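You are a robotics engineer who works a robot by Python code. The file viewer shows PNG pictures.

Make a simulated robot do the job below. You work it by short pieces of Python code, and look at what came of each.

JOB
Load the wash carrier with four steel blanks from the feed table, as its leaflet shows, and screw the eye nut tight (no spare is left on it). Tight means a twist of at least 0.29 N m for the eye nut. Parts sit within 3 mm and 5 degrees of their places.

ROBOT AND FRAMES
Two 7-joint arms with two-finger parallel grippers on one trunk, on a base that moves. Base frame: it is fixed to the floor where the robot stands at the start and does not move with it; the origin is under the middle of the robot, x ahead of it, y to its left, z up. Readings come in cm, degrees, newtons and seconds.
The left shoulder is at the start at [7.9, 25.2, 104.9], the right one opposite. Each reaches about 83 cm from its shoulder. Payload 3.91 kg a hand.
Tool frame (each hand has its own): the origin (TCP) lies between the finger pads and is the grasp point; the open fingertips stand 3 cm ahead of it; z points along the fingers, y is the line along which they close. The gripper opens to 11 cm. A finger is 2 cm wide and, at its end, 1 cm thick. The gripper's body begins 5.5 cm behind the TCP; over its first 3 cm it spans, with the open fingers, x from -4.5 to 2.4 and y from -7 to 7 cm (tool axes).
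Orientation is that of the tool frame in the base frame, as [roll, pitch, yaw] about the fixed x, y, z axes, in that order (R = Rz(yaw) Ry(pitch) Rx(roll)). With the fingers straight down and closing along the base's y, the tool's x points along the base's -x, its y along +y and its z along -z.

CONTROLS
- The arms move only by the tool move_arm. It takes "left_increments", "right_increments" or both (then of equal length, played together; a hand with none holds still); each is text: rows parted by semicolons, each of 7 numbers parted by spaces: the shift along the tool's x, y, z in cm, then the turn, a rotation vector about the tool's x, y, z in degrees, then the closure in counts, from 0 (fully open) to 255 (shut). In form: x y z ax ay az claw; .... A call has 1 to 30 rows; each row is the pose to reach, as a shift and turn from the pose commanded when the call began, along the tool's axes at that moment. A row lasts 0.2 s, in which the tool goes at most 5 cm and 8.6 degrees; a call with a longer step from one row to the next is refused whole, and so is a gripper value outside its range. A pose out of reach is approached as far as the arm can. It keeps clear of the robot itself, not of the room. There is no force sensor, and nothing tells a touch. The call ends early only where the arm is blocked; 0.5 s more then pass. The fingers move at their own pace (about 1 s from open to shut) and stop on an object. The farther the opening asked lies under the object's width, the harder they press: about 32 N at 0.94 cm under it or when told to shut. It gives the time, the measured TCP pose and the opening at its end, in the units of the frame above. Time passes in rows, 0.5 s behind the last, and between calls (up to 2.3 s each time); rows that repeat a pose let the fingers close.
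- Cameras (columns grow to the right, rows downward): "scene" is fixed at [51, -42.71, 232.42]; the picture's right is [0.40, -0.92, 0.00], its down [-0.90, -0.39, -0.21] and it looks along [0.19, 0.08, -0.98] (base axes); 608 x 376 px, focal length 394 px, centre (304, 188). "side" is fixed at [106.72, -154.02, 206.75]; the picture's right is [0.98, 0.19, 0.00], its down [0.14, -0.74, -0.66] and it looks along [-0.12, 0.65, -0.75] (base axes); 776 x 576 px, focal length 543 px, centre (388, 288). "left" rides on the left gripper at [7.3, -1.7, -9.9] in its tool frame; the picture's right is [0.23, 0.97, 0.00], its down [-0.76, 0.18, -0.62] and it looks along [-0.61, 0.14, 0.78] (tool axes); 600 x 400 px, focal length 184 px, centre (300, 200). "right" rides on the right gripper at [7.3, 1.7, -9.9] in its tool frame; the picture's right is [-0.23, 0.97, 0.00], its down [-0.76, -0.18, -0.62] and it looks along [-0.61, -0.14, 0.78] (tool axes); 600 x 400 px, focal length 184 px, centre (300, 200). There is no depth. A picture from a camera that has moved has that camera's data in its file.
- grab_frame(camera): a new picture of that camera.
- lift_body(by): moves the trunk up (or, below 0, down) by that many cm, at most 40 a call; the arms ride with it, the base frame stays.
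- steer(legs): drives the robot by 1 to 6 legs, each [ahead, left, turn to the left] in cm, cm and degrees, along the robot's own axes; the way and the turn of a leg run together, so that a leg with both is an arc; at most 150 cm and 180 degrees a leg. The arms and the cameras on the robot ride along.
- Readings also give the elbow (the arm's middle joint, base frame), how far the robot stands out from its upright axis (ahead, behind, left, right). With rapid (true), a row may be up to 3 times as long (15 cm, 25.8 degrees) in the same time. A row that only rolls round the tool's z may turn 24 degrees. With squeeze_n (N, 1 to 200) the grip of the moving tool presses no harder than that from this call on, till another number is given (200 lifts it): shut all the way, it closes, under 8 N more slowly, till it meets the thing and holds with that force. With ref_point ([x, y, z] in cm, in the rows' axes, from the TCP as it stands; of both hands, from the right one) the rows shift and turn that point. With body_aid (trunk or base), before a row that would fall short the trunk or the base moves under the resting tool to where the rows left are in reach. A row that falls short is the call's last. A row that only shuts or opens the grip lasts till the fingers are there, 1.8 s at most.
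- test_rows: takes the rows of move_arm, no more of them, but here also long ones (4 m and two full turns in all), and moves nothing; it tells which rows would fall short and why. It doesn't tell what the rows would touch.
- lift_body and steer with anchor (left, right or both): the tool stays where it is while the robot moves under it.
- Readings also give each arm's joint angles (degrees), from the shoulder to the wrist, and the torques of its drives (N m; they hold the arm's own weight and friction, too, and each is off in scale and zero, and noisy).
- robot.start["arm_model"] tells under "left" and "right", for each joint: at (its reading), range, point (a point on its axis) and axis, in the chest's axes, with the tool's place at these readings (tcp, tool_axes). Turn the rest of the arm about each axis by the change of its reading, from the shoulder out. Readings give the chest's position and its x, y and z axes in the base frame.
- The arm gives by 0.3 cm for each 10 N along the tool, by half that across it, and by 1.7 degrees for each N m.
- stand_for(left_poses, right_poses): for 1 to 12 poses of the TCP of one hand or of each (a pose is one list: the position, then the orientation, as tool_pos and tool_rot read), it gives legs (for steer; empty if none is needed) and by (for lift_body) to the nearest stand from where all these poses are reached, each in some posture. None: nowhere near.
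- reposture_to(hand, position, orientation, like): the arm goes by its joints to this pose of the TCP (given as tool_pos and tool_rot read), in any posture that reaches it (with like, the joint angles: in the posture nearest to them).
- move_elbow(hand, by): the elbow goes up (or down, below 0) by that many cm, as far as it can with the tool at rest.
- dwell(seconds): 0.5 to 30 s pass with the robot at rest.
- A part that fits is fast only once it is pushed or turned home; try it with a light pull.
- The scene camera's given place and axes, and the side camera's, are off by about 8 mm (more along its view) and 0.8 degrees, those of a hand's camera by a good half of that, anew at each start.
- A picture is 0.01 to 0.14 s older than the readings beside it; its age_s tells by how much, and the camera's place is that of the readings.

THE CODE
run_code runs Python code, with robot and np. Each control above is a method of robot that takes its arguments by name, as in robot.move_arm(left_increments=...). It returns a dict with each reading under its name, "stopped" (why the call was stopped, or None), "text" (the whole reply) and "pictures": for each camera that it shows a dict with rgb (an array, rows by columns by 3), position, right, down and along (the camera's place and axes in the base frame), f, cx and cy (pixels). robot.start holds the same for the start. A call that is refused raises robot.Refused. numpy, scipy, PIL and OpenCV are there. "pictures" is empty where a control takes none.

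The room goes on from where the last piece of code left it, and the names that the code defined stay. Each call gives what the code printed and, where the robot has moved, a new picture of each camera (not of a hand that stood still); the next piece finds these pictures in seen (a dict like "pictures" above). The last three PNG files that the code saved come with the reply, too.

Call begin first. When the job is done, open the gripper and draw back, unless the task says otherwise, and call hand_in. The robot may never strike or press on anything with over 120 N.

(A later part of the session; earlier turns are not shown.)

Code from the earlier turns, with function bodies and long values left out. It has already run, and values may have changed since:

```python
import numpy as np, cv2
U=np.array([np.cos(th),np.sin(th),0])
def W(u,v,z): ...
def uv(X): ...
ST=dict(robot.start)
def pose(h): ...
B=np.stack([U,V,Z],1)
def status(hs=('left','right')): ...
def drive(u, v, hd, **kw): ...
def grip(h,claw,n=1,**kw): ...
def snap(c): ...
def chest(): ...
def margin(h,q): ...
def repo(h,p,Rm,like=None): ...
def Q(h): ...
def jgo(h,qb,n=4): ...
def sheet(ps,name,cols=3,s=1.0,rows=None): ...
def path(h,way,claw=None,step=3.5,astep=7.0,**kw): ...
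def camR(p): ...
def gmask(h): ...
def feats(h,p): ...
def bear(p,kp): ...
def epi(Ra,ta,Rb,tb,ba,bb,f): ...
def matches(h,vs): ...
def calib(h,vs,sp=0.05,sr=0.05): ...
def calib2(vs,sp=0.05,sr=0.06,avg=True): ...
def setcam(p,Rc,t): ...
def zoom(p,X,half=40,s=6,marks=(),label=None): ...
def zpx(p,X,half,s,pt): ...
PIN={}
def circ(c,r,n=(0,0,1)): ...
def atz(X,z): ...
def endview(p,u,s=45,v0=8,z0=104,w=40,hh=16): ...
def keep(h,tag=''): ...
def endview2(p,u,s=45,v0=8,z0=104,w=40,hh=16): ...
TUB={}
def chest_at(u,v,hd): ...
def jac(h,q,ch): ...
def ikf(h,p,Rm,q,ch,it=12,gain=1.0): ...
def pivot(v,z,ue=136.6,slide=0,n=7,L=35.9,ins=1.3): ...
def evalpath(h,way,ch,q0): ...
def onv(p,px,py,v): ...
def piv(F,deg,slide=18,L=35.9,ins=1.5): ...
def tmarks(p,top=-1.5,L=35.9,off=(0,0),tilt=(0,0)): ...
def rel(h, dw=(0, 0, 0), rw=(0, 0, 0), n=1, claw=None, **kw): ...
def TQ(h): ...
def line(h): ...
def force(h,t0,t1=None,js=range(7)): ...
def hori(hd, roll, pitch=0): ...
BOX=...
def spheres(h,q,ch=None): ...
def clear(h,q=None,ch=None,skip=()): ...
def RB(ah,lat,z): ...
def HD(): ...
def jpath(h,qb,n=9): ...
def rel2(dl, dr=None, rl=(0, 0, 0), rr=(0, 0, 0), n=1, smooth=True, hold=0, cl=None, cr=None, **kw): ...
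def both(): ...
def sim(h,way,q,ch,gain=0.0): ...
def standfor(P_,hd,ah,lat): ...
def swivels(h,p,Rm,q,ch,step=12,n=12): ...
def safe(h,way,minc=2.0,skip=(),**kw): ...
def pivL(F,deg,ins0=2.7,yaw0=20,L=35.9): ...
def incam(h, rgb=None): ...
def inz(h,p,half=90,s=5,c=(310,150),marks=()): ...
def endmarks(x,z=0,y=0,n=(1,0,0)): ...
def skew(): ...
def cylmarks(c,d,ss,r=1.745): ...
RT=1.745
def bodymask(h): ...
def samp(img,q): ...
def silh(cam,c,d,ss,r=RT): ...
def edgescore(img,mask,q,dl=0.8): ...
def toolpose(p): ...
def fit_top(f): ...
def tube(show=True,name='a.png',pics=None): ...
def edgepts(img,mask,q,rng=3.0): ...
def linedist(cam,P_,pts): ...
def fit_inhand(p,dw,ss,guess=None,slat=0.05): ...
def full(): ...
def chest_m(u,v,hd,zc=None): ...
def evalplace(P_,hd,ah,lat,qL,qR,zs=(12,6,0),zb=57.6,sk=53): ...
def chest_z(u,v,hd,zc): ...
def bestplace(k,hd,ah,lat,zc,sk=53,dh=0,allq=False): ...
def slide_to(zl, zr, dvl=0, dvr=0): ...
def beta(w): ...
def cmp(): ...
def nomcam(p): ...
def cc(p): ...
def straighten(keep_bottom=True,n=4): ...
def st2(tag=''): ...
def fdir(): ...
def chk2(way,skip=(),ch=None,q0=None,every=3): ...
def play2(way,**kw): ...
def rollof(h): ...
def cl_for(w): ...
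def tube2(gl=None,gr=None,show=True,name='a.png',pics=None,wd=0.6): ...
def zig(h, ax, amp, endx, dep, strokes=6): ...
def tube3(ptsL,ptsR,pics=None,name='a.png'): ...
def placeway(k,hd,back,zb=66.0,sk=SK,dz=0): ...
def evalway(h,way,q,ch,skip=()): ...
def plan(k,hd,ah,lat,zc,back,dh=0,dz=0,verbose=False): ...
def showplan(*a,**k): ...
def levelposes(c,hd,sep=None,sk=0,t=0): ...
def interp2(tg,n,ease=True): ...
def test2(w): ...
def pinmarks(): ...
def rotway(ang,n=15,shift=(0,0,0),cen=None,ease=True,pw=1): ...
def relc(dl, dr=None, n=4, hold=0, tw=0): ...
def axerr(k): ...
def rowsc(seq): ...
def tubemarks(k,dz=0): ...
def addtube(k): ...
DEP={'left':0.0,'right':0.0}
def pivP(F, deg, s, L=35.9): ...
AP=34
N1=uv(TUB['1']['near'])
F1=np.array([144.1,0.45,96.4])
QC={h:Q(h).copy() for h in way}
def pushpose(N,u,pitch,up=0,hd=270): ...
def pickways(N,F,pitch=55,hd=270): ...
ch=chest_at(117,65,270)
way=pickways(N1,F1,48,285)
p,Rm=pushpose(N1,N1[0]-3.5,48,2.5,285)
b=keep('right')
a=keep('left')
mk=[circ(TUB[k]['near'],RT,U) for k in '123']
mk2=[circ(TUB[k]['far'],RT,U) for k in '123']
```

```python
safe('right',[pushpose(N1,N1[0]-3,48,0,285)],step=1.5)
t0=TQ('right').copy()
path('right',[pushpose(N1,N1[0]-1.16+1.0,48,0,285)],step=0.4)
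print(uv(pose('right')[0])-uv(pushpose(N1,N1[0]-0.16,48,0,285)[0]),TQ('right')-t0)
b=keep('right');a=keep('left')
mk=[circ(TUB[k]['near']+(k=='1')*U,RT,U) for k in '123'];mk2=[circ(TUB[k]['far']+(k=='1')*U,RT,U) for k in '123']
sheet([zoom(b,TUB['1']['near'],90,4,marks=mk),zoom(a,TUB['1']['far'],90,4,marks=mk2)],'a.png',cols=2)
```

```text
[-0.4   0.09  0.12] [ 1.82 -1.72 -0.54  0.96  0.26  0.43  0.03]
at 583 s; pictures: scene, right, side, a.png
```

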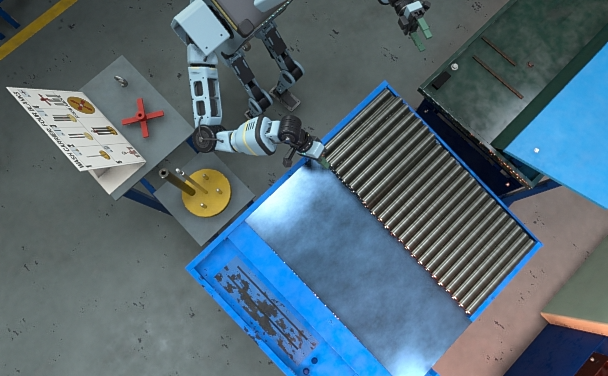

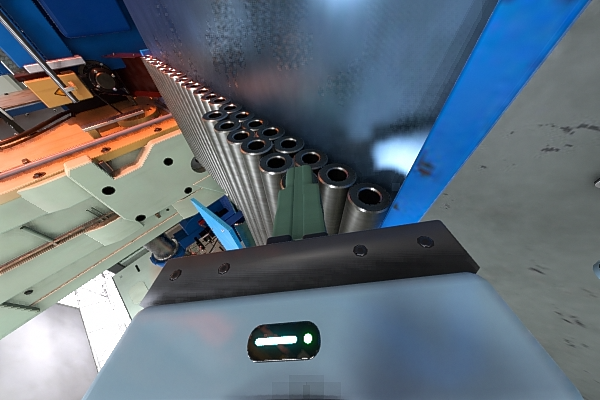

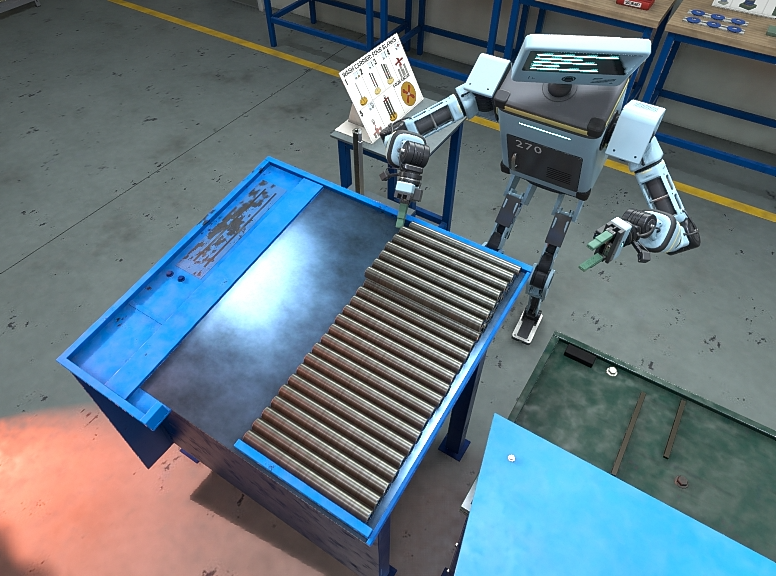

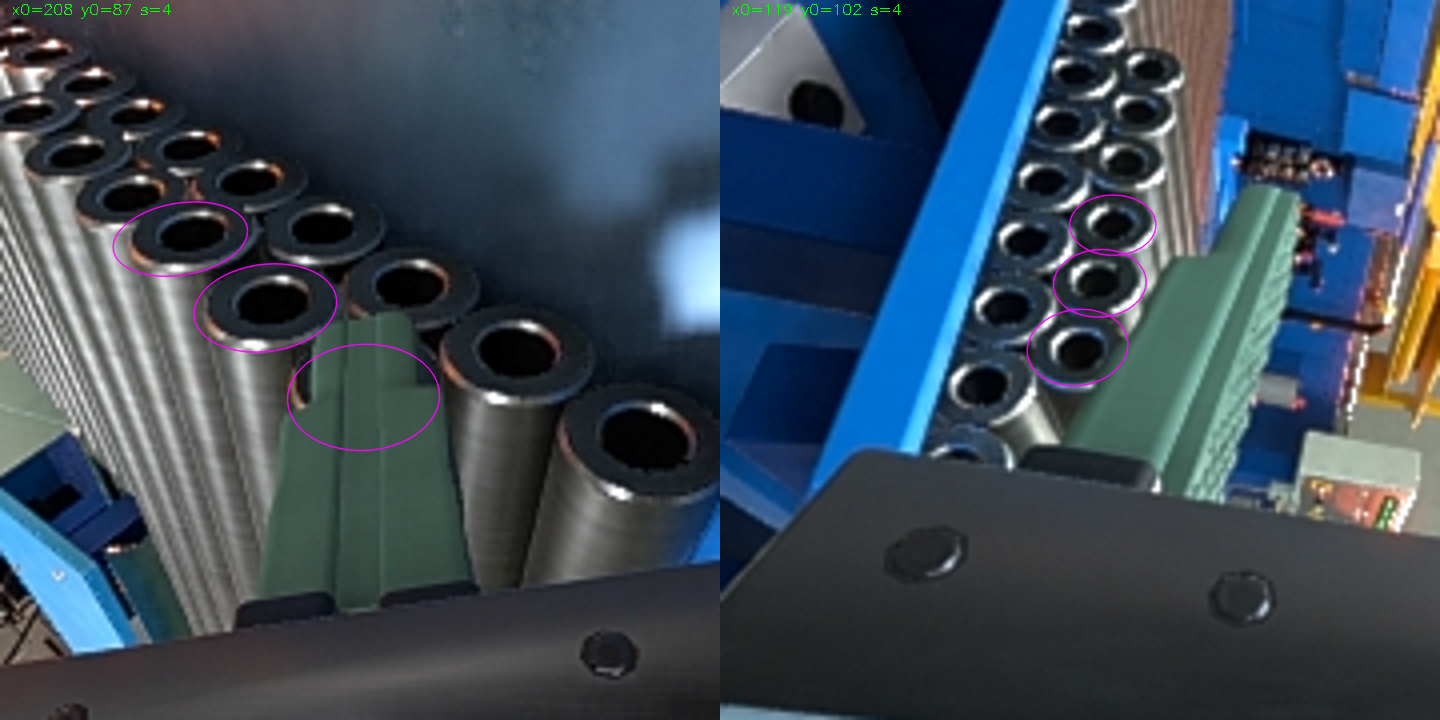

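```python
path('right',[pushpose(N1,N1[0]-1.16+13.6,48,0,285)],step=0.5)
print(uv(pose('right')[0])-uv(pushpose(N1,N1[0]-1.16+13.6,48,0,285)[0]),TQ('right')-t0)
path('right',[pushpose(N1,N1[0]+10.5,48,1,285),pushpose(N1,N1[0]+8,48,8,285)],step=1.5)
b=keep('right');a=keep('left')
mk=[circ(TUB[k]['near']+(k=='1')*13.6*U,RT,U) for k in '123'];mk2=[circ(TUB[k]['far']+(k=='1')*13.6*U,RT,U) for k in '123']
sheet([zoom(b,TUB['1']['near']+8*U,90,4,marks=mk),zoom(a,TUB['1']['far']+9*U,90,4,marks=mk2)],'a.png',cols=2)
```

```text
[ 0.15  0.1  -0.07] [ 2.81 -3.65 -0.48  1.04  0.21  0.44 -0.03]
at 591 s; pictures: scene, right, side, a.png
```

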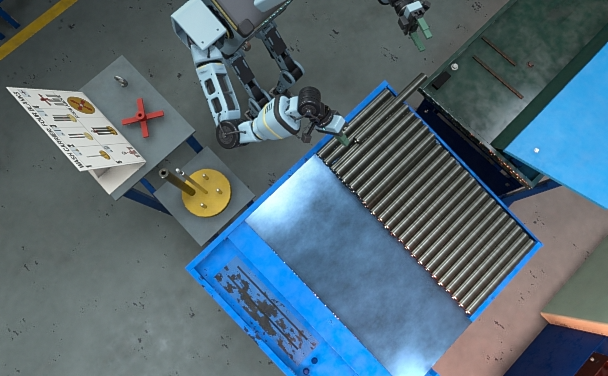

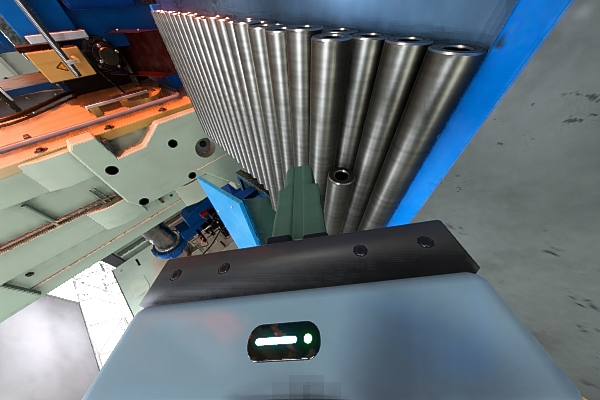

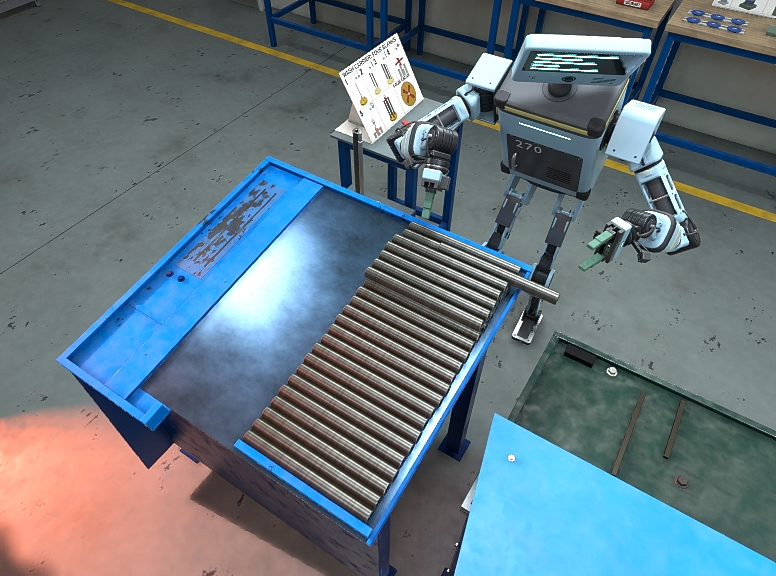

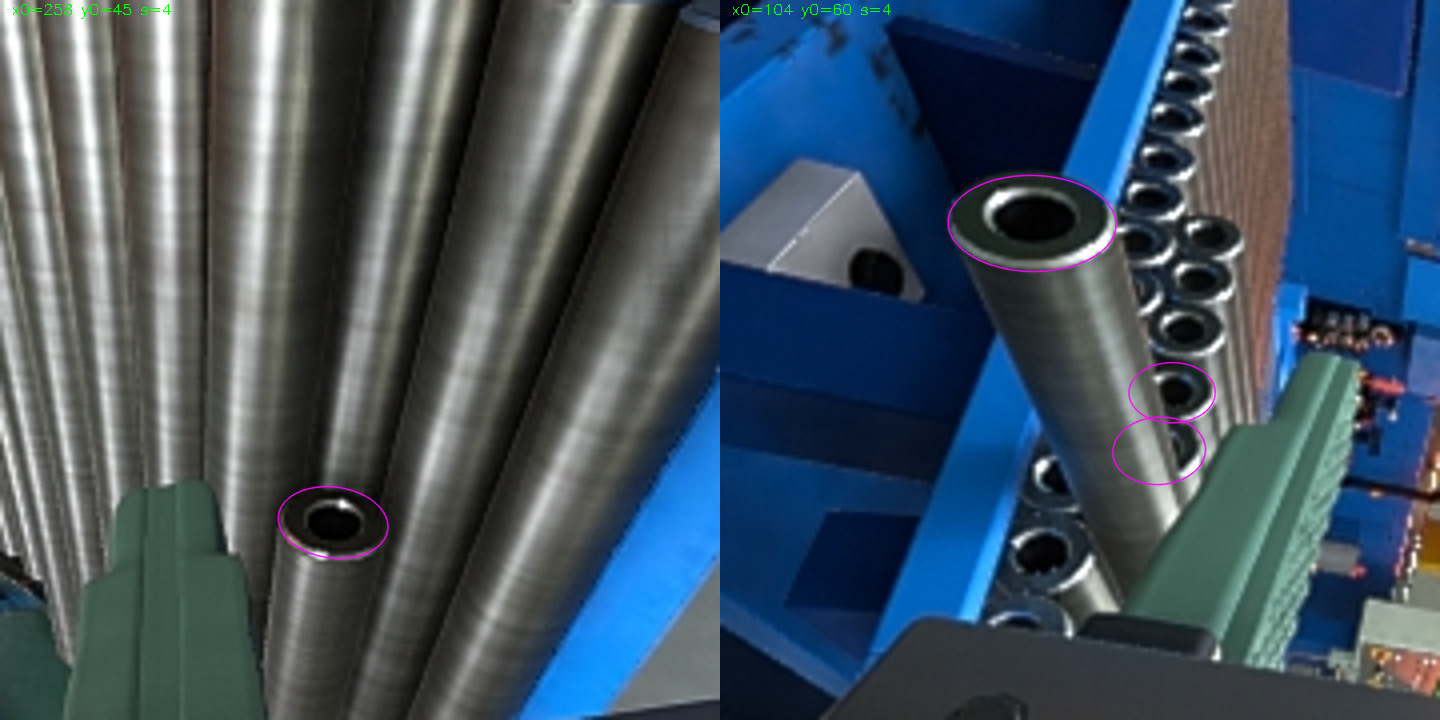

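```python
F1=np.array([144.08,0.42,96.38]);INS=5.0;SR=35.9-INS-14.9
def pl_(F,a):
    p,Rm=pivL(F,a,ins0=INS);return p+0.2*Rm[:,2],Rm
V_=np.array([0,1.,0]);pg=pivP(F1,AP,SR);Rg=hori(270,270-AP)
safe('right',[(W(*(pg+V_*10+[-7,0,5])),Rg)],claw=90)
p0,R0=pl_(F1,0)
safe('left',[(p0-R0[:,2]*7,R0)],claw=100)
safe('left',[(p0,R0)],step=1.2);print(uv(pose('left')[0])-uv(p0),clear('left'))
a=keep('left')
sheet([zoom(a,np.array([330,135]),135,3,marks=[circ(W(*F1),RT,U)]+silh(a,W(*F1),U,np.array([0,-12.])))],'a.png',cols=1)
```

```text
[ 0.07 -0.09  0.08] [(2.7, 'body', 'feed'), (5.3, 'neck', 'feed')]
at 596 s; pictures: scene, right, left, side, a.png
```

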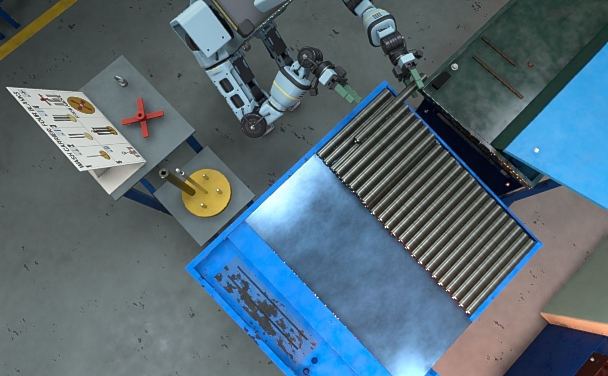

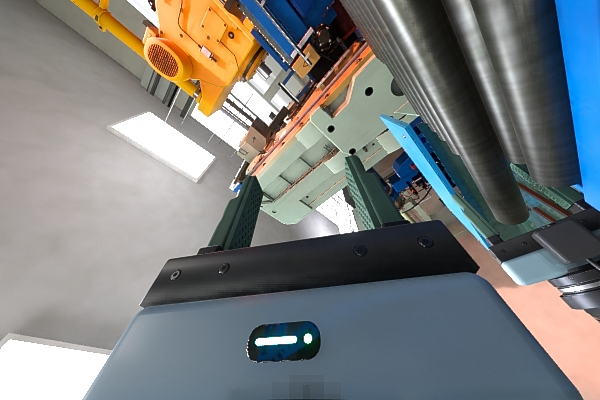

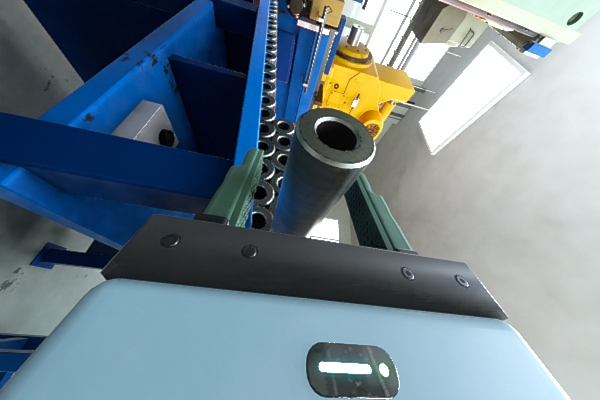

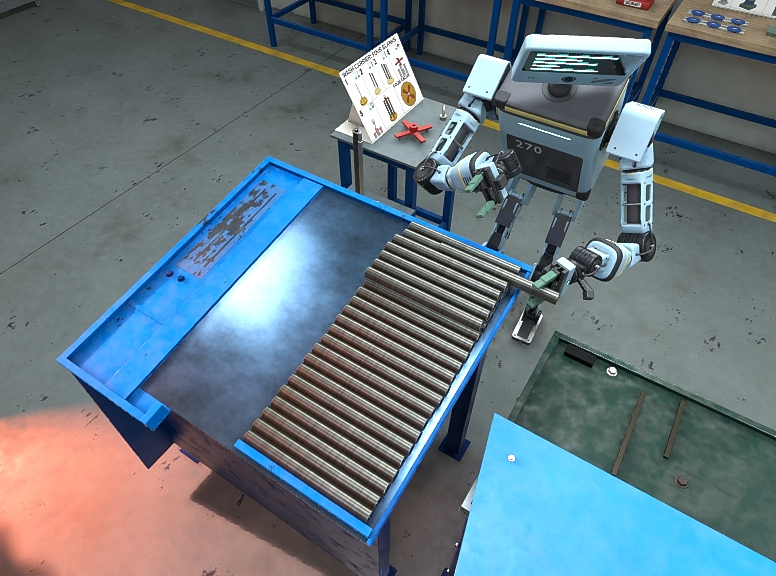

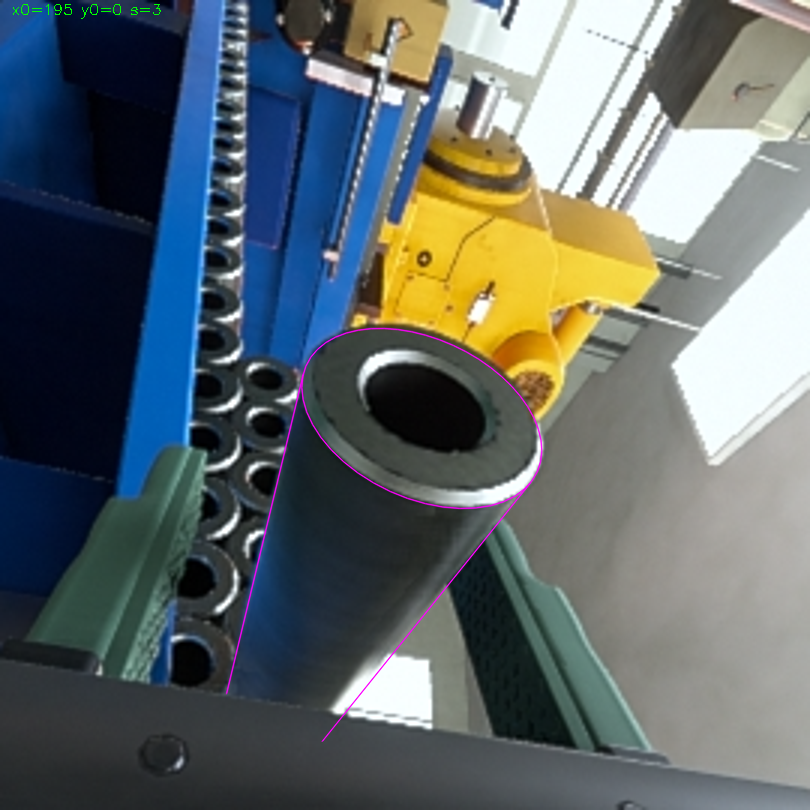

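```python
grip('left',255,n=1);print(ST['left_opening'],uv(pose('left')[0])-uv(p0))
r=path('left',[pl_(F1,a) for a in np.r_[0.5,1.2,np.arange(2.2,AP,1.5),AP]],step=5)
print(uv(pose('left')[0])-uv(pl_(F1,AP)[0]),ST['left_opening'],TQ('left'))
safe('right',[(W(*(pg+V_*8)),Rg)],claw=90)
a=keep('left');b=keep('right')
dT=B@np.array([np.cos(np.radians(AP)),0,np.sin(np.radians(AP))]);top=W(*pivP(F1,AP,35.9))
mk=lambda p:[circ(top,RT,dT),circ(top-35.9*dT,RT,dT)]+silh(p,top,dT,np.array([0,-12.] if p['h']=='left' else [-12,-35.9]))
sheet([zoom(a,np.array([330,135]),150,2,marks=mk(a)),zoom(b,np.array([300,135]),150,2,marks=mk(b))],'a.png',cols=2)
```

```text
3.49 [-0.05 -0.19  0.  ]
[ 0.23  0.09 -0.12] 3.5 [23.37 -1.77  5.78  7.4  -1.22  2.4  -0.24]
at 605 s; pictures: scene, right, left, side, a.png
```

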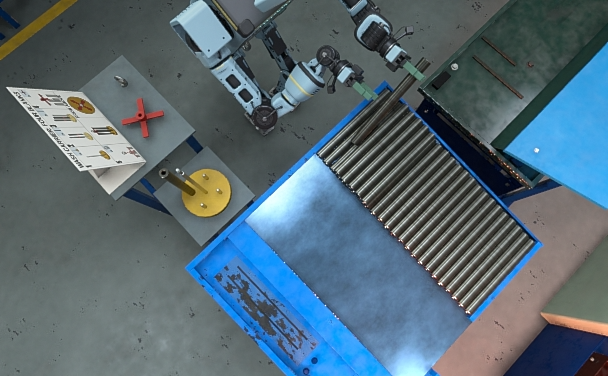

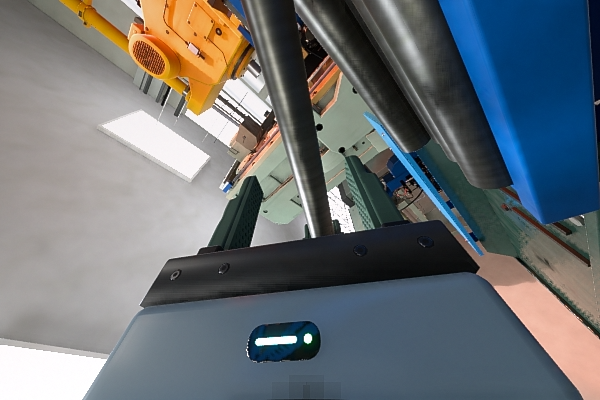

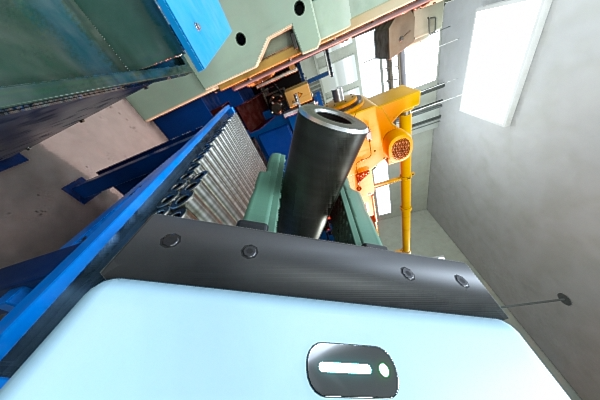

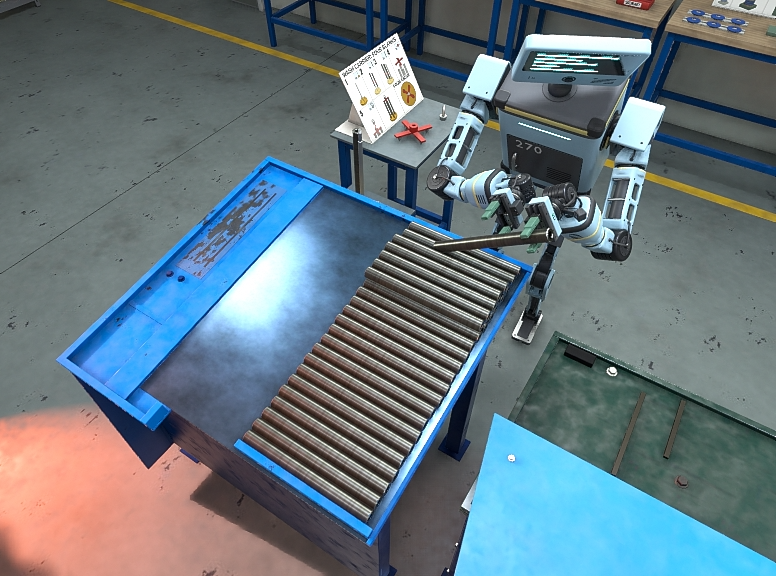

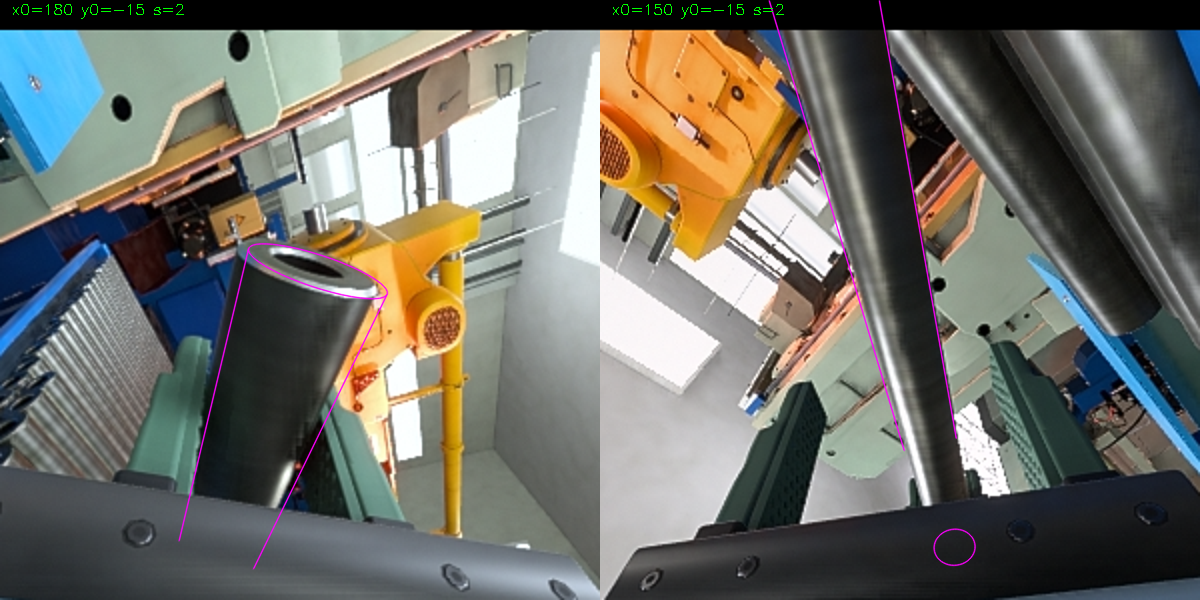

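```python
safe('right',[(W(*(pg+[0.1,-0.15,-0.08])),Rg)],step=1.2,minc=1.8)
grip('right',255,n=1);st2('gripped')
if 3.3<ST['right_opening']<3.8:
    w=rotway(-AP,n=10,shift=(-8,0,4),cen=pose('left')[0],pw=1.6);chk2(w)
    play2(w);st2('level');print(rollof('left'),rollof('right'))
    tube2(-0.2,-0.2,wd=0.7)
```

```text
gripped 607.9 L [133.18   0.28 113.28] R [120.64   0.18 105.03] d [12.54  0.1   8.25] skew [56.2, 56.1] open 3.5 3.5 tq7 -0.28 -0.03
left minclear (9.0, 'body', 'row2') margin 16 err 0.0 end q [ 75.  -7. -25. 105. -23. -68. -66.] end p [125.18   0.28 117.28] elbow [137.14  33.18  92.39]
right minclear (3.3, 'cam', 'row1') margin 25 err 0.0 end q [ 99.  19. -59. 105.  -8. -80. -28.] end p [110.17   0.19 117.46] elbow [ 83.83  27.49 103.78]
level 610.4 L [125.12   0.27 117.34] R [109.99   0.02 117.23] d [15.13  0.25  0.11] skew [89.6, 89.6] open 3.5 3.5 tq7 0.02 -0.23
89.6 -90.3000018276804
t 610.4 depth L -0.3 R -0.0 top above L 7.21 dir [1.    0.026 0.009] bottom [ 96.37  -0.2  117.06] open 3.5 3.5
at 610 s; pictures: scene, right, left, side, a.png
```

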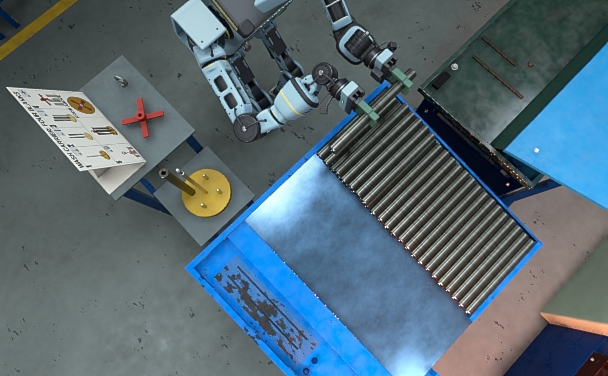

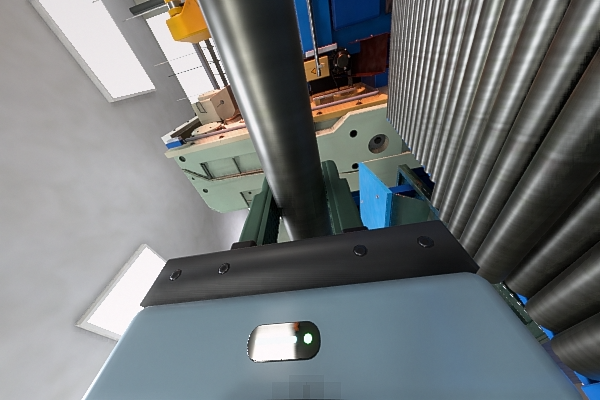

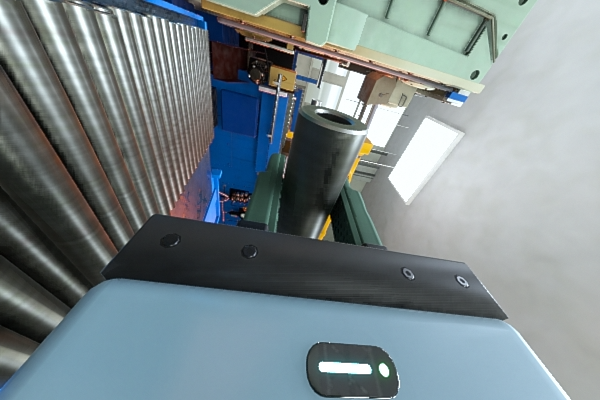

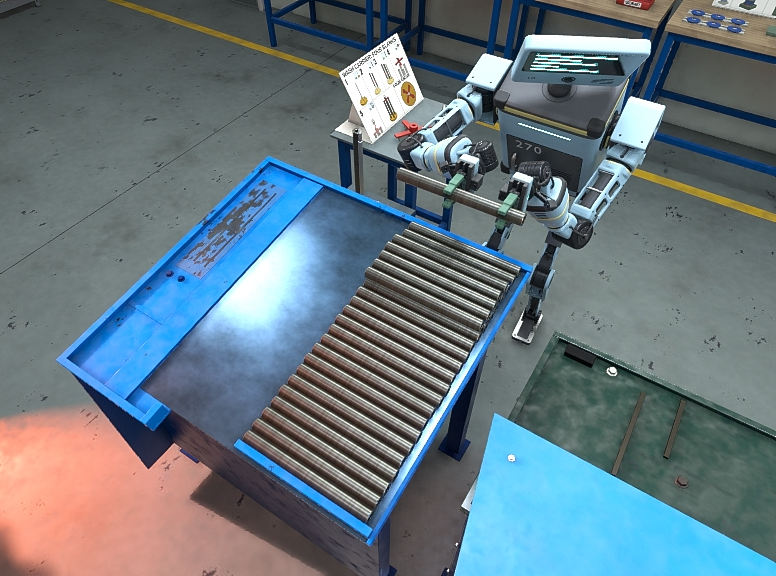

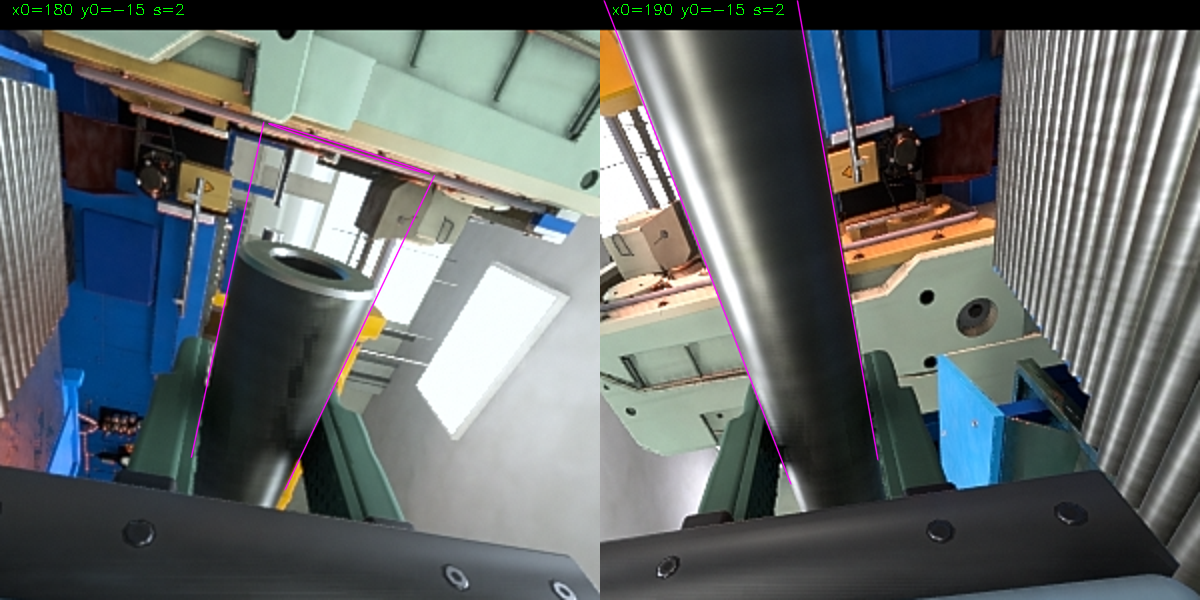

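```python
def shifthands(top_now,top_new,sep_new=14.8,split=False):
    pl,Rl=pose('left');pr,Rr=pose('right');d=(pl+Rl[:,2]*DEP['left'])-(pr+Rr[:,2]*DEP['right']);sep=np.linalg.norm(d);d=B.T@d/sep
    sl=top_new-top_now;sr=sl+sep_new-sep
    grip('right',cl_for(3.95),n=1);rel('right',-d*sr,n=6);grip('right',255,n=1);st2('right out')
    grip('left',cl_for(3.95),n=1);rel('left',-d*sl,n=6);grip('left',255,n=1);st2('left in')
DEP={'left':-0.3,'right':0.0}
shifthands(5.0,11.0)
tube2(-0.2,0,wd=0.6)
o,st,ch=showplan('D',9,66,-4,113.8,18)
for a,k in [(('D',5,66,-4,113.8,18),{}),(('D',9,66,-8,113.8,18),{}),(('D',2,66,-4,113.8,18),{}),(('D',12,66,-4,113.8,18),{}),(('D',9,66,-6,113.8,18),dict(dh=-6)),(('D',9,66,-4,113.8,18),dict(dh=6))]: showplan(*a,**k)
```

```text
right out 613.4 L [125.05   0.19 117.26] R [104.48  -0.19 117.11] d [20.57  0.38  0.15] skew [89.6, 89.8] open 3.5 3.51 tq7 0.02 -0.27
left in 616.8 L [119.12  -0.04 117.05] R [104.44  -0.18 117.15] d [14.68  0.14 -0.1 ] skew [90.0, 89.8] open 3.46 3.51 tq7 -0.24 -0.09
t 616.8 depth L -0.5 R -0.2 top above L 11.47 dir [ 1.     0.025 -0.008] bottom [ 94.69  -0.15 117.18] open 3.46 3.51
('D', 9, 66, -4, 113.8, 18) {} (np.float64(-15.0), np.float64(24.9)) [('left', np.float64(8.7), (5.2, 'body', 'tC'), 11, 18, 81), ('right', np.float64(8.5), (4.9, 'cam', 'low'), 13, 18, 90)]
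('D', 5, 66, -4, 113.8, 18) {} (np.float64(-15.3), np.float64(29.5)) [('left', np.float64(8.2), (4.7, 'body', 'tC'), 11, 18, 81), ('right', np.float64(8.3), (4.7, 'body', 'tC'), 11, 18, 90)]
('D', 9, 66, -8, 113.8, 18) {} (np.float64(-15.7), np.float64(28.8)) [('left', np.float64(8.2), (5.2, 'body', 'tC'), 11, 15, 82), ('right', np.float64(8.9), (4.9, 'cam', 'low'), 13, 22, 94)]
('D', 2, 66, -4, 113.8, 18) {} (np.float64(-15.3), np.float64(33.0)) [('left', np.float64(7.8), (4.3, 'body', 'tC'), 11, 18, 81), ('right', np.float64(7.9), (4.3, 'body', 'tC'), 11, 18, 90)]
('D', 12, 66, -4, 113.8, 18) {} (np.float64(-14.6), np.float64(21.5)) [('left', np.float64(9.1), (5.6, 'body', 'tC'), 11, 18, 81), ('right', np.float64(8.4), (4.9, 'cam', 'low'), 13, 17, 86)]
('D', 9, 66, -6, 113.8, 18) {'dh': -6} (np.float64(-15.5), np.float64(33.8)) [('left', np.float64(7.9), (5.2, 'body', 'tC'), 11, 14, 82), ('right', np.float64(8.9), (4.9, 'cam', 'low'), 13, 24, 97)]
('D', 9, 66, -4, 113.8, 18) {'dh': 6} (np.float64(-14.0), np.float64(18.0)) [('left', np.float64(9.2), (5.2, 'body', 'tC'), 11, 24, 83), ('right', np.float64(7.1), (4.9, 'fore', 'feed'), 11, 11, 86)]
at 617 s; pictures: scene, right, left, side, a.png
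```

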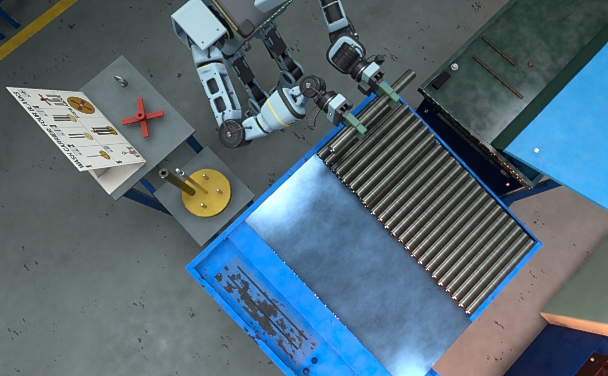

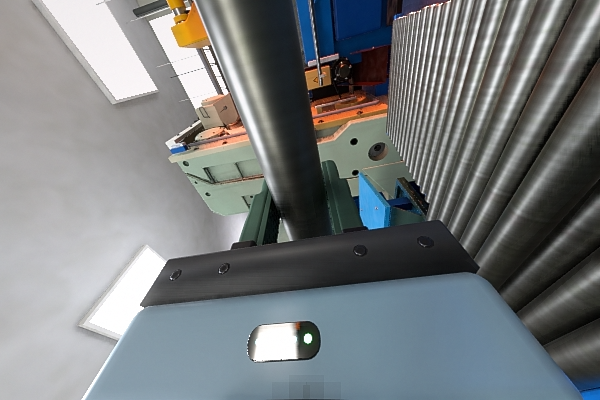

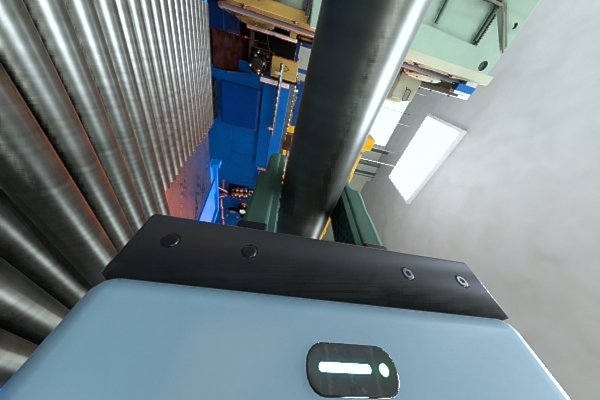

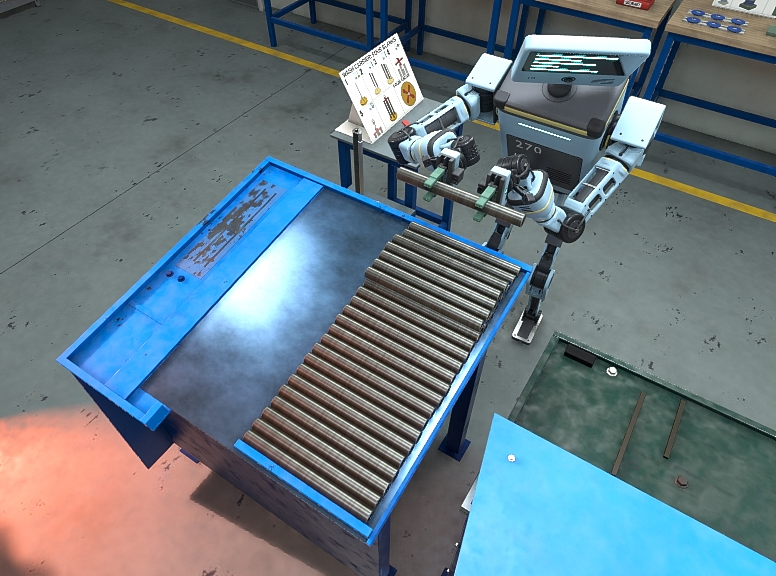

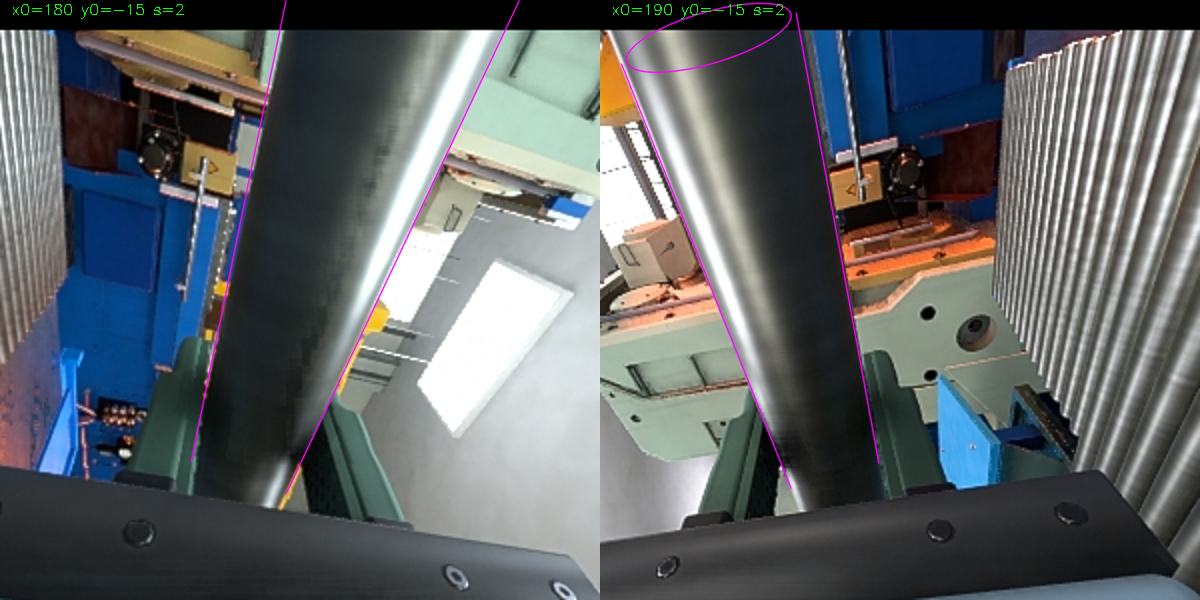

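```python
PD=uv(PIN['D']);HDG=12
drive(117,160,270);drive(-48,160,270);st2('lane')
su,sv=standfor(PD,HDG,66+28,-5);print(su,sv)
drive(su,sv,HDG);st2('there')
DEP={'left':-0.5,'right':-0.2}
tube2(-0.5,-0.2,wd=0.5)
o,st,ch=showplan('D',12,66,-5,113.8,18,verbose=True)
c=uv(RB(48,-5,86.5));w=interp2(levelposes(c,HD()),22);chk2(w);print(test2(w))
```

```text
lane 637.2 L [-46.73  94.41 116.88] R [-61.55  94.3  116.94] d [14.82  0.11 -0.06] skew [89.9, 89.8] open 3.46 3.51 tq7 -0.11 -0.06
-42.21543292306653 16.60703906679965
there 648.4 L [ 20.74  30.26 116.76] R [ 23.52  15.96 116.89] d [-2.78 14.3  -0.13] skew [89.8, 89.9] open 3.46 3.51 tq7 -0.08 -0.13
t 648.4 depth L -0.5 R -0.3 top above L 9.77 dir [-0.199  0.98  -0.005] bottom [ 25.5    4.56 116.85] open 3.46 3.51
left elbow z 99 (5.6, 'body', 'tC') 11 mg 0 e 0.5 [  95.   11. -122.  108.  -26. -109.   25.]
left elbow z 96 (5.6, 'body', 'tC') 11 mg 0 e 0.3 [  89.   14. -115.  108.  -33. -106.   19.]
left elbow z 93 (5.6, 'body', 'tC') 11 mg 0 e 0.1 [  82.   16. -108.  108.  -39. -101.   13.]
left elbow z 91 (5.6, 'body', 'tC') 11 mg 1 e 0.0 [  75.   18. -100.  108.  -44.  -97.    7.]
left elbow z 88 (5.6, 'body', 'tC') 11 mg 2 e 0.0 [ 68.  19. -92. 108. -50. -91.   2.]
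left elbow z 86 (5.6, 'body', 'tC') 11 mg 6 e 0.0 [ 61.  19. -84. 108. -54. -85.  -2.]
left elbow z 84 (5.6, 'body', 'tC') 11 mg 11 e 0.0 [ 54.  17. -77. 108. -59. -79.  -7.]
left elbow z 82 (5.6, 'body', 'tC') 11 mg 17 e 0.0 [ 46.  15. -69. 108. -63. -72. -11.]
left elbow z 81 (5.6, 'body', 'tC') 11 mg 18 e 0.0 [ 40.  12. -61. 108. -67. -65. -14.]
left elbow z 80 (5.6, 'body', 'tC') 11 mg 12 e 0.0 [ 33.   8. -54. 108. -71. -57. -18.]
left elbow z 80 (5.6, 'body', 'tC') 11 mg 7 e 0.0 [ 27.   3. -47. 108. -74. -49. -21.]
left elbow z 80 (5.6, 'body', 'tC') 11 mg 3 e 0.0 [ 21.  -3. -41. 108. -78. -41. -24.]
left elbow z 80 (5.6, 'body', 'tC') 11 mg 0 e 0.4 [ 16.  -9. -35. 108. -81. -33. -26.]
left elbow z 82 (5.6, 'body', 'tC') 11 mg 0 e 2.0 [ 12. -16. -29. 108. -85. -24. -28.]
right elbow z 102 (1.9, 'fore', 'feed') 11 mg 2 e 0.0 [ 101.   25. -131.  118.  -30. -108.   32.]
right elbow z 100 (2.3, 'fore', 'feed') 11 mg 5 e 0.0 [  95.   29. -123.  118.  -35. -104.   26.]
right elbow z 97 (2.8, 'fore', 'feed') 11 mg 9 e 0.0 [  88.   32. -115.  118.  -40.  -99.   20.]
right elbow z 95 (3.2, 'fore', 'feed') 11 mg 14 e 0.0 [  81.   34. -107.  118.  -45.  -95.   15.]
right elbow z 93 (3.6, 'fore', 'feed') 11 mg 19 e 0.0 [ 73.  36. -98. 118. -48. -90.  10.]
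right elbow z 90 (4.1, 'fore', 'feed') 11 mg 20 e 0.0 [ 66.  36. -90. 118. -52. -85.   6.]
right elbow z 88 (4.8, 'fore', 'feed') 11 mg 20 e 0.0 [ 58.  36. -81. 118. -55. -79.   2.]
right elbow z 86 (4.9, 'cam', 'low') 13 mg 20 e 0.0 [ 50.  34. -72. 118. -57. -74.  -2.]
right elbow z 85 (4.9, 'cam', 'low') 13 mg 19 e 0.0 [ 43.  31. -63. 118. -60. -67.  -6.]
right elbow z 83 (4.9, 'cam', 'low') 13 mg 18 e 0.0 [ 36.  28. -55. 118. -62. -61. -10.]
('D', 12, 66, -5, 113.8, 18) {'verbose': True} (np.float64(-14.8), np.float64(22.4)) [('left', np.float64(9.2), (5.6, 'body', 'tC'), 11, 18, 81), ('right', np.float64(8.8), (4.9, 'cam', 'low'), 13, 20, 86)]
left minclear (29.4, 'cam', 'leaf0') margin 12 err 0.0 end q [ 32.   5. -50. 110. -70. -55. -23.] end p [ 4.01 28.17 86.5 ] elbow [-37.12  44.96  79.65]
right minclear (23.7, 'body', 'feed') margin 19 err 0.0 end q [ 59.  36. -80. 121. -53. -80.  -1.] end p [ 6.24 13.77 86.5 ] elbow [-14.24 -20.28  88.55]
every row is in reach
at 648 s; pictures: scene, right, left, side, a.png
```

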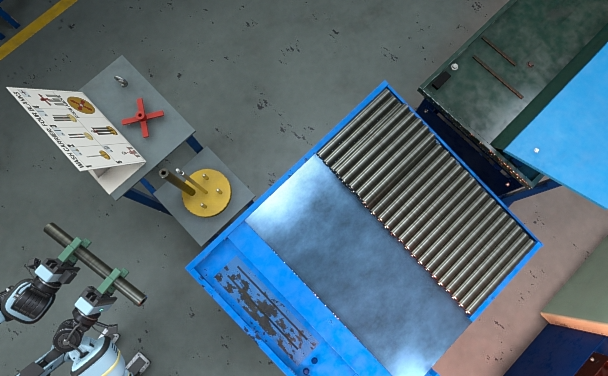

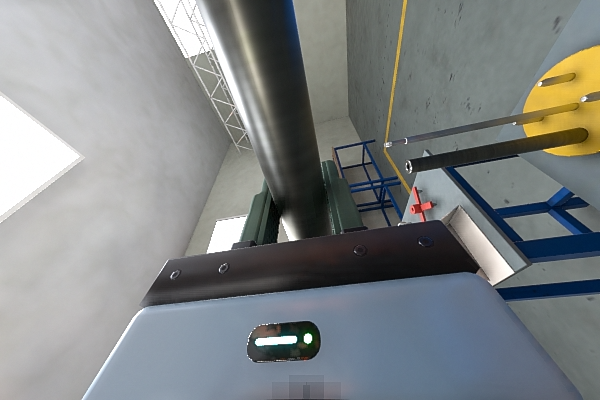

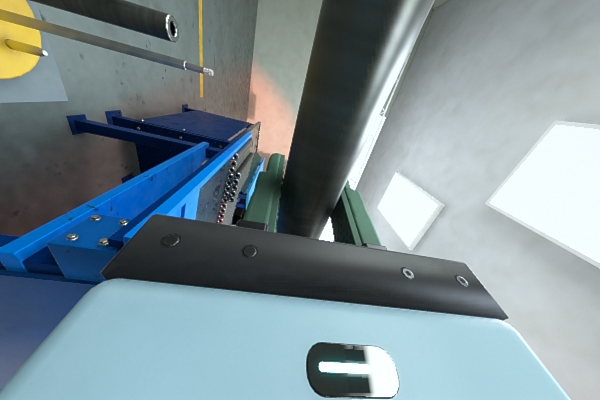

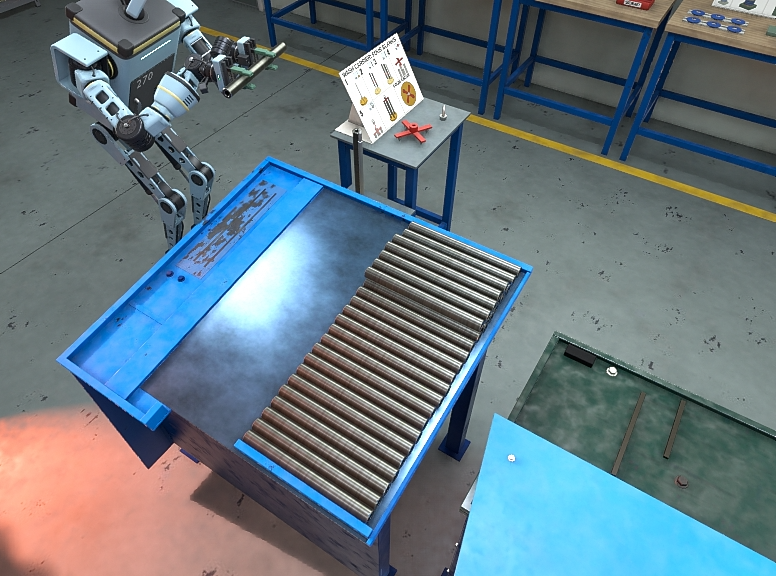

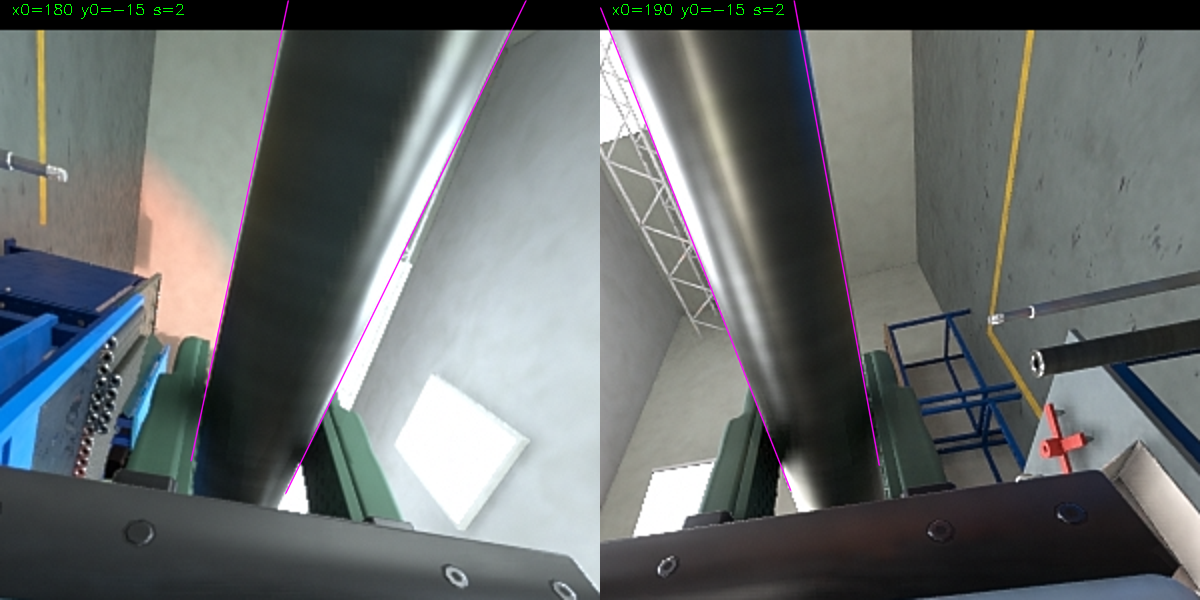

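```python
def boxd(c,skip=()):
    out=[]
    for k,(lo,hi) in BOX.items():
        if k in skip: continue
        lo,hi=np.array(lo),np.array(hi)
        if k=='rod' or k[0]=='t' and len(k)==2:
            m=(lo+hi)/2;r=(hi[0]-lo[0])/2;d=np.hypot(max(0,np.hypot(*(c[:2]-m[:2]))-r),max(0,c[2]-hi[2]))
        else: d=np.linalg.norm(np.maximum(0,np.maximum(lo-c,c-hi)))
        out.append((float(d),k))
    return min(out)
def tubeclear(way,top,op=7.9):
    res=[]
    for i,((pl,Rl),(pr,Rr)) in enumerate(zip(way['left'],way['right'])):
        a=pl+Rl[:,2]*DEP['left'];b=pr+Rr[:,2]*DEP['right'];d=(a-b)/np.linalg.norm(a-b)
        for s in np.linspace(top,top-35.9,25):
            x=boxd(B.T@(a+s*d));res.append((round(x[0]-RT,1),'tube',x[1],i))
        for h,p,Rm in(('L',pl,Rl),('R',pr,Rr)):
            for sg in(1,-1):
                for x_ in(-1,0,1):
                    for z_,th in((3,0),(3,1),(0.7,1.6),(-5,2.2)):
                        x=boxd(B.T@(p+Rm@np.array([x_,sg*(op/2+th),z_])));res.append((round(x[0],1),'finger'+h,x[1],i))
    res.sort();out=[];s_=set()
    for r in res:
        if r[1:3] not in s_: out.append(r);s_.add(r[1:3])
    return out[:5]
def upway(c0,P_,hd,zmid,sk=51,sep=14.6,n=22,pw=1.6,t0=0):
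    ts=np.arange(1,n+1)/n;ts=0.7*(ts*ts*(3-2*ts))+0.3*ts;out={'left':[],'right':[]};c1=np.array([P_[0],P_[1],zmid])
    for t in ts:
        tg=levelposes(np.array(c0)+(c1-c0)*t**pw,hd,sep=sep,sk=sk,t=t0+(90-t0)*t)
        for h in out: out[h].append(tg[h])
    return out
su,sv=standfor(PD,HDG,66,-5);a_=np.radians(HDG);f_=np.array([np.cos(a_),np.sin(a_),0]);l_=np.array([-np.sin(a_),np.cos(a_),0])
for lat in(-2,0,2):
    c0=np.array([su,sv,86.5])+47*f_+lat*l_
    w=upway(c0,PD,HDG,69+10.3+7.3);print(lat,tubeclear(w,11))
c=uv(RB(47,0,86.5));w=interp2(levelposes(c,HD()),22);chk2(w);print(tubeclear(w,11,3.5))
play2(w);status()
```

```text
-2 [(1.2, 'fingerL', 'rod', 21), (1.3, 'tube', 'feed', 0), (1.5, 'fingerR', 'rod', 21), (2.7, 'fingerL', 'tC', 16), (3.1, 'fingerR', 'tC', 21)]
0 [(1.2, 'fingerL', 'rod', 21), (1.5, 'fingerR', 'rod', 21), (2.4, 'fingerL', 'tC', 16), (3.1, 'fingerR', 'tC', 21), (3.3, 'tube', 'feed', 0)]
2 [(1.2, 'fingerL', 'rod', 21), (1.5, 'fingerR', 'rod', 21), (2.2, 'fingerL', 'tC', 16), (3.1, 'fingerR', 'tC', 21), (4.0, 'tube', 'rod', 21)]
left minclear (29.4, 'cam', 'leaf0') margin 12 err 0.0 end q [ 26.  11. -45. 117. -67. -50. -24.] end p [ 2.15 32.92 86.5 ] elbow [-40.53  47.83  79.67]
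right minclear (24.1, 'body', 'feed') margin 21 err 0.0 end q [ 61.  27. -84. 118. -54. -86.  -3.] end p [ 4.38 18.52 86.5 ] elbow [-13.11 -15.61  87.19]
[(19.1, 'tube', 'feed', 8), (19.3, 'fingerR', 'feed', 7), (20.9, 'tube', 'leaf0', 3), (25.8, 'fingerL', 'leaf0', 3), (28.6, 'tube', 'upper', 15)]
t 653.2 robot uv [-43.37  17.51] head_uv 9.9 trunk [-39.2, 12.2] out [50.7, 29.3, 36.4, 44.0] chest [-38.52  18.28 113.92]
left p [ 2.4  32.95 86.24] x [-0.168  0.986 -0.002] y [0.003 0.002 1.   ] z [ 0.986  0.168 -0.003] open 3.46 
   q [26.0, 10.5, -44.4, 116.3, -67.2, -49.4, -23.6] tq [11.32, -4.76, 1.64, 12.36, -1.58, 1.1, -0.11] elbow [-40.72  47.33  79.5 ]
right p [ 4.25 18.33 86.21] x [ 0.172 -0.985  0.003] y [ 0.002 -0.003 -1.   ] z [0.985 0.172 0.002] open 3.51 
   q [60.6, 27.4, -83.7, 116.9, -54.1, -85.3, -2.8] tq [19.24, -2.3, 8.16, 10.53, -2.19, 0.41, -0.08] elbow [-13.53 -15.78  86.81]
at 653 s; pictures: scene, right, left, side
```

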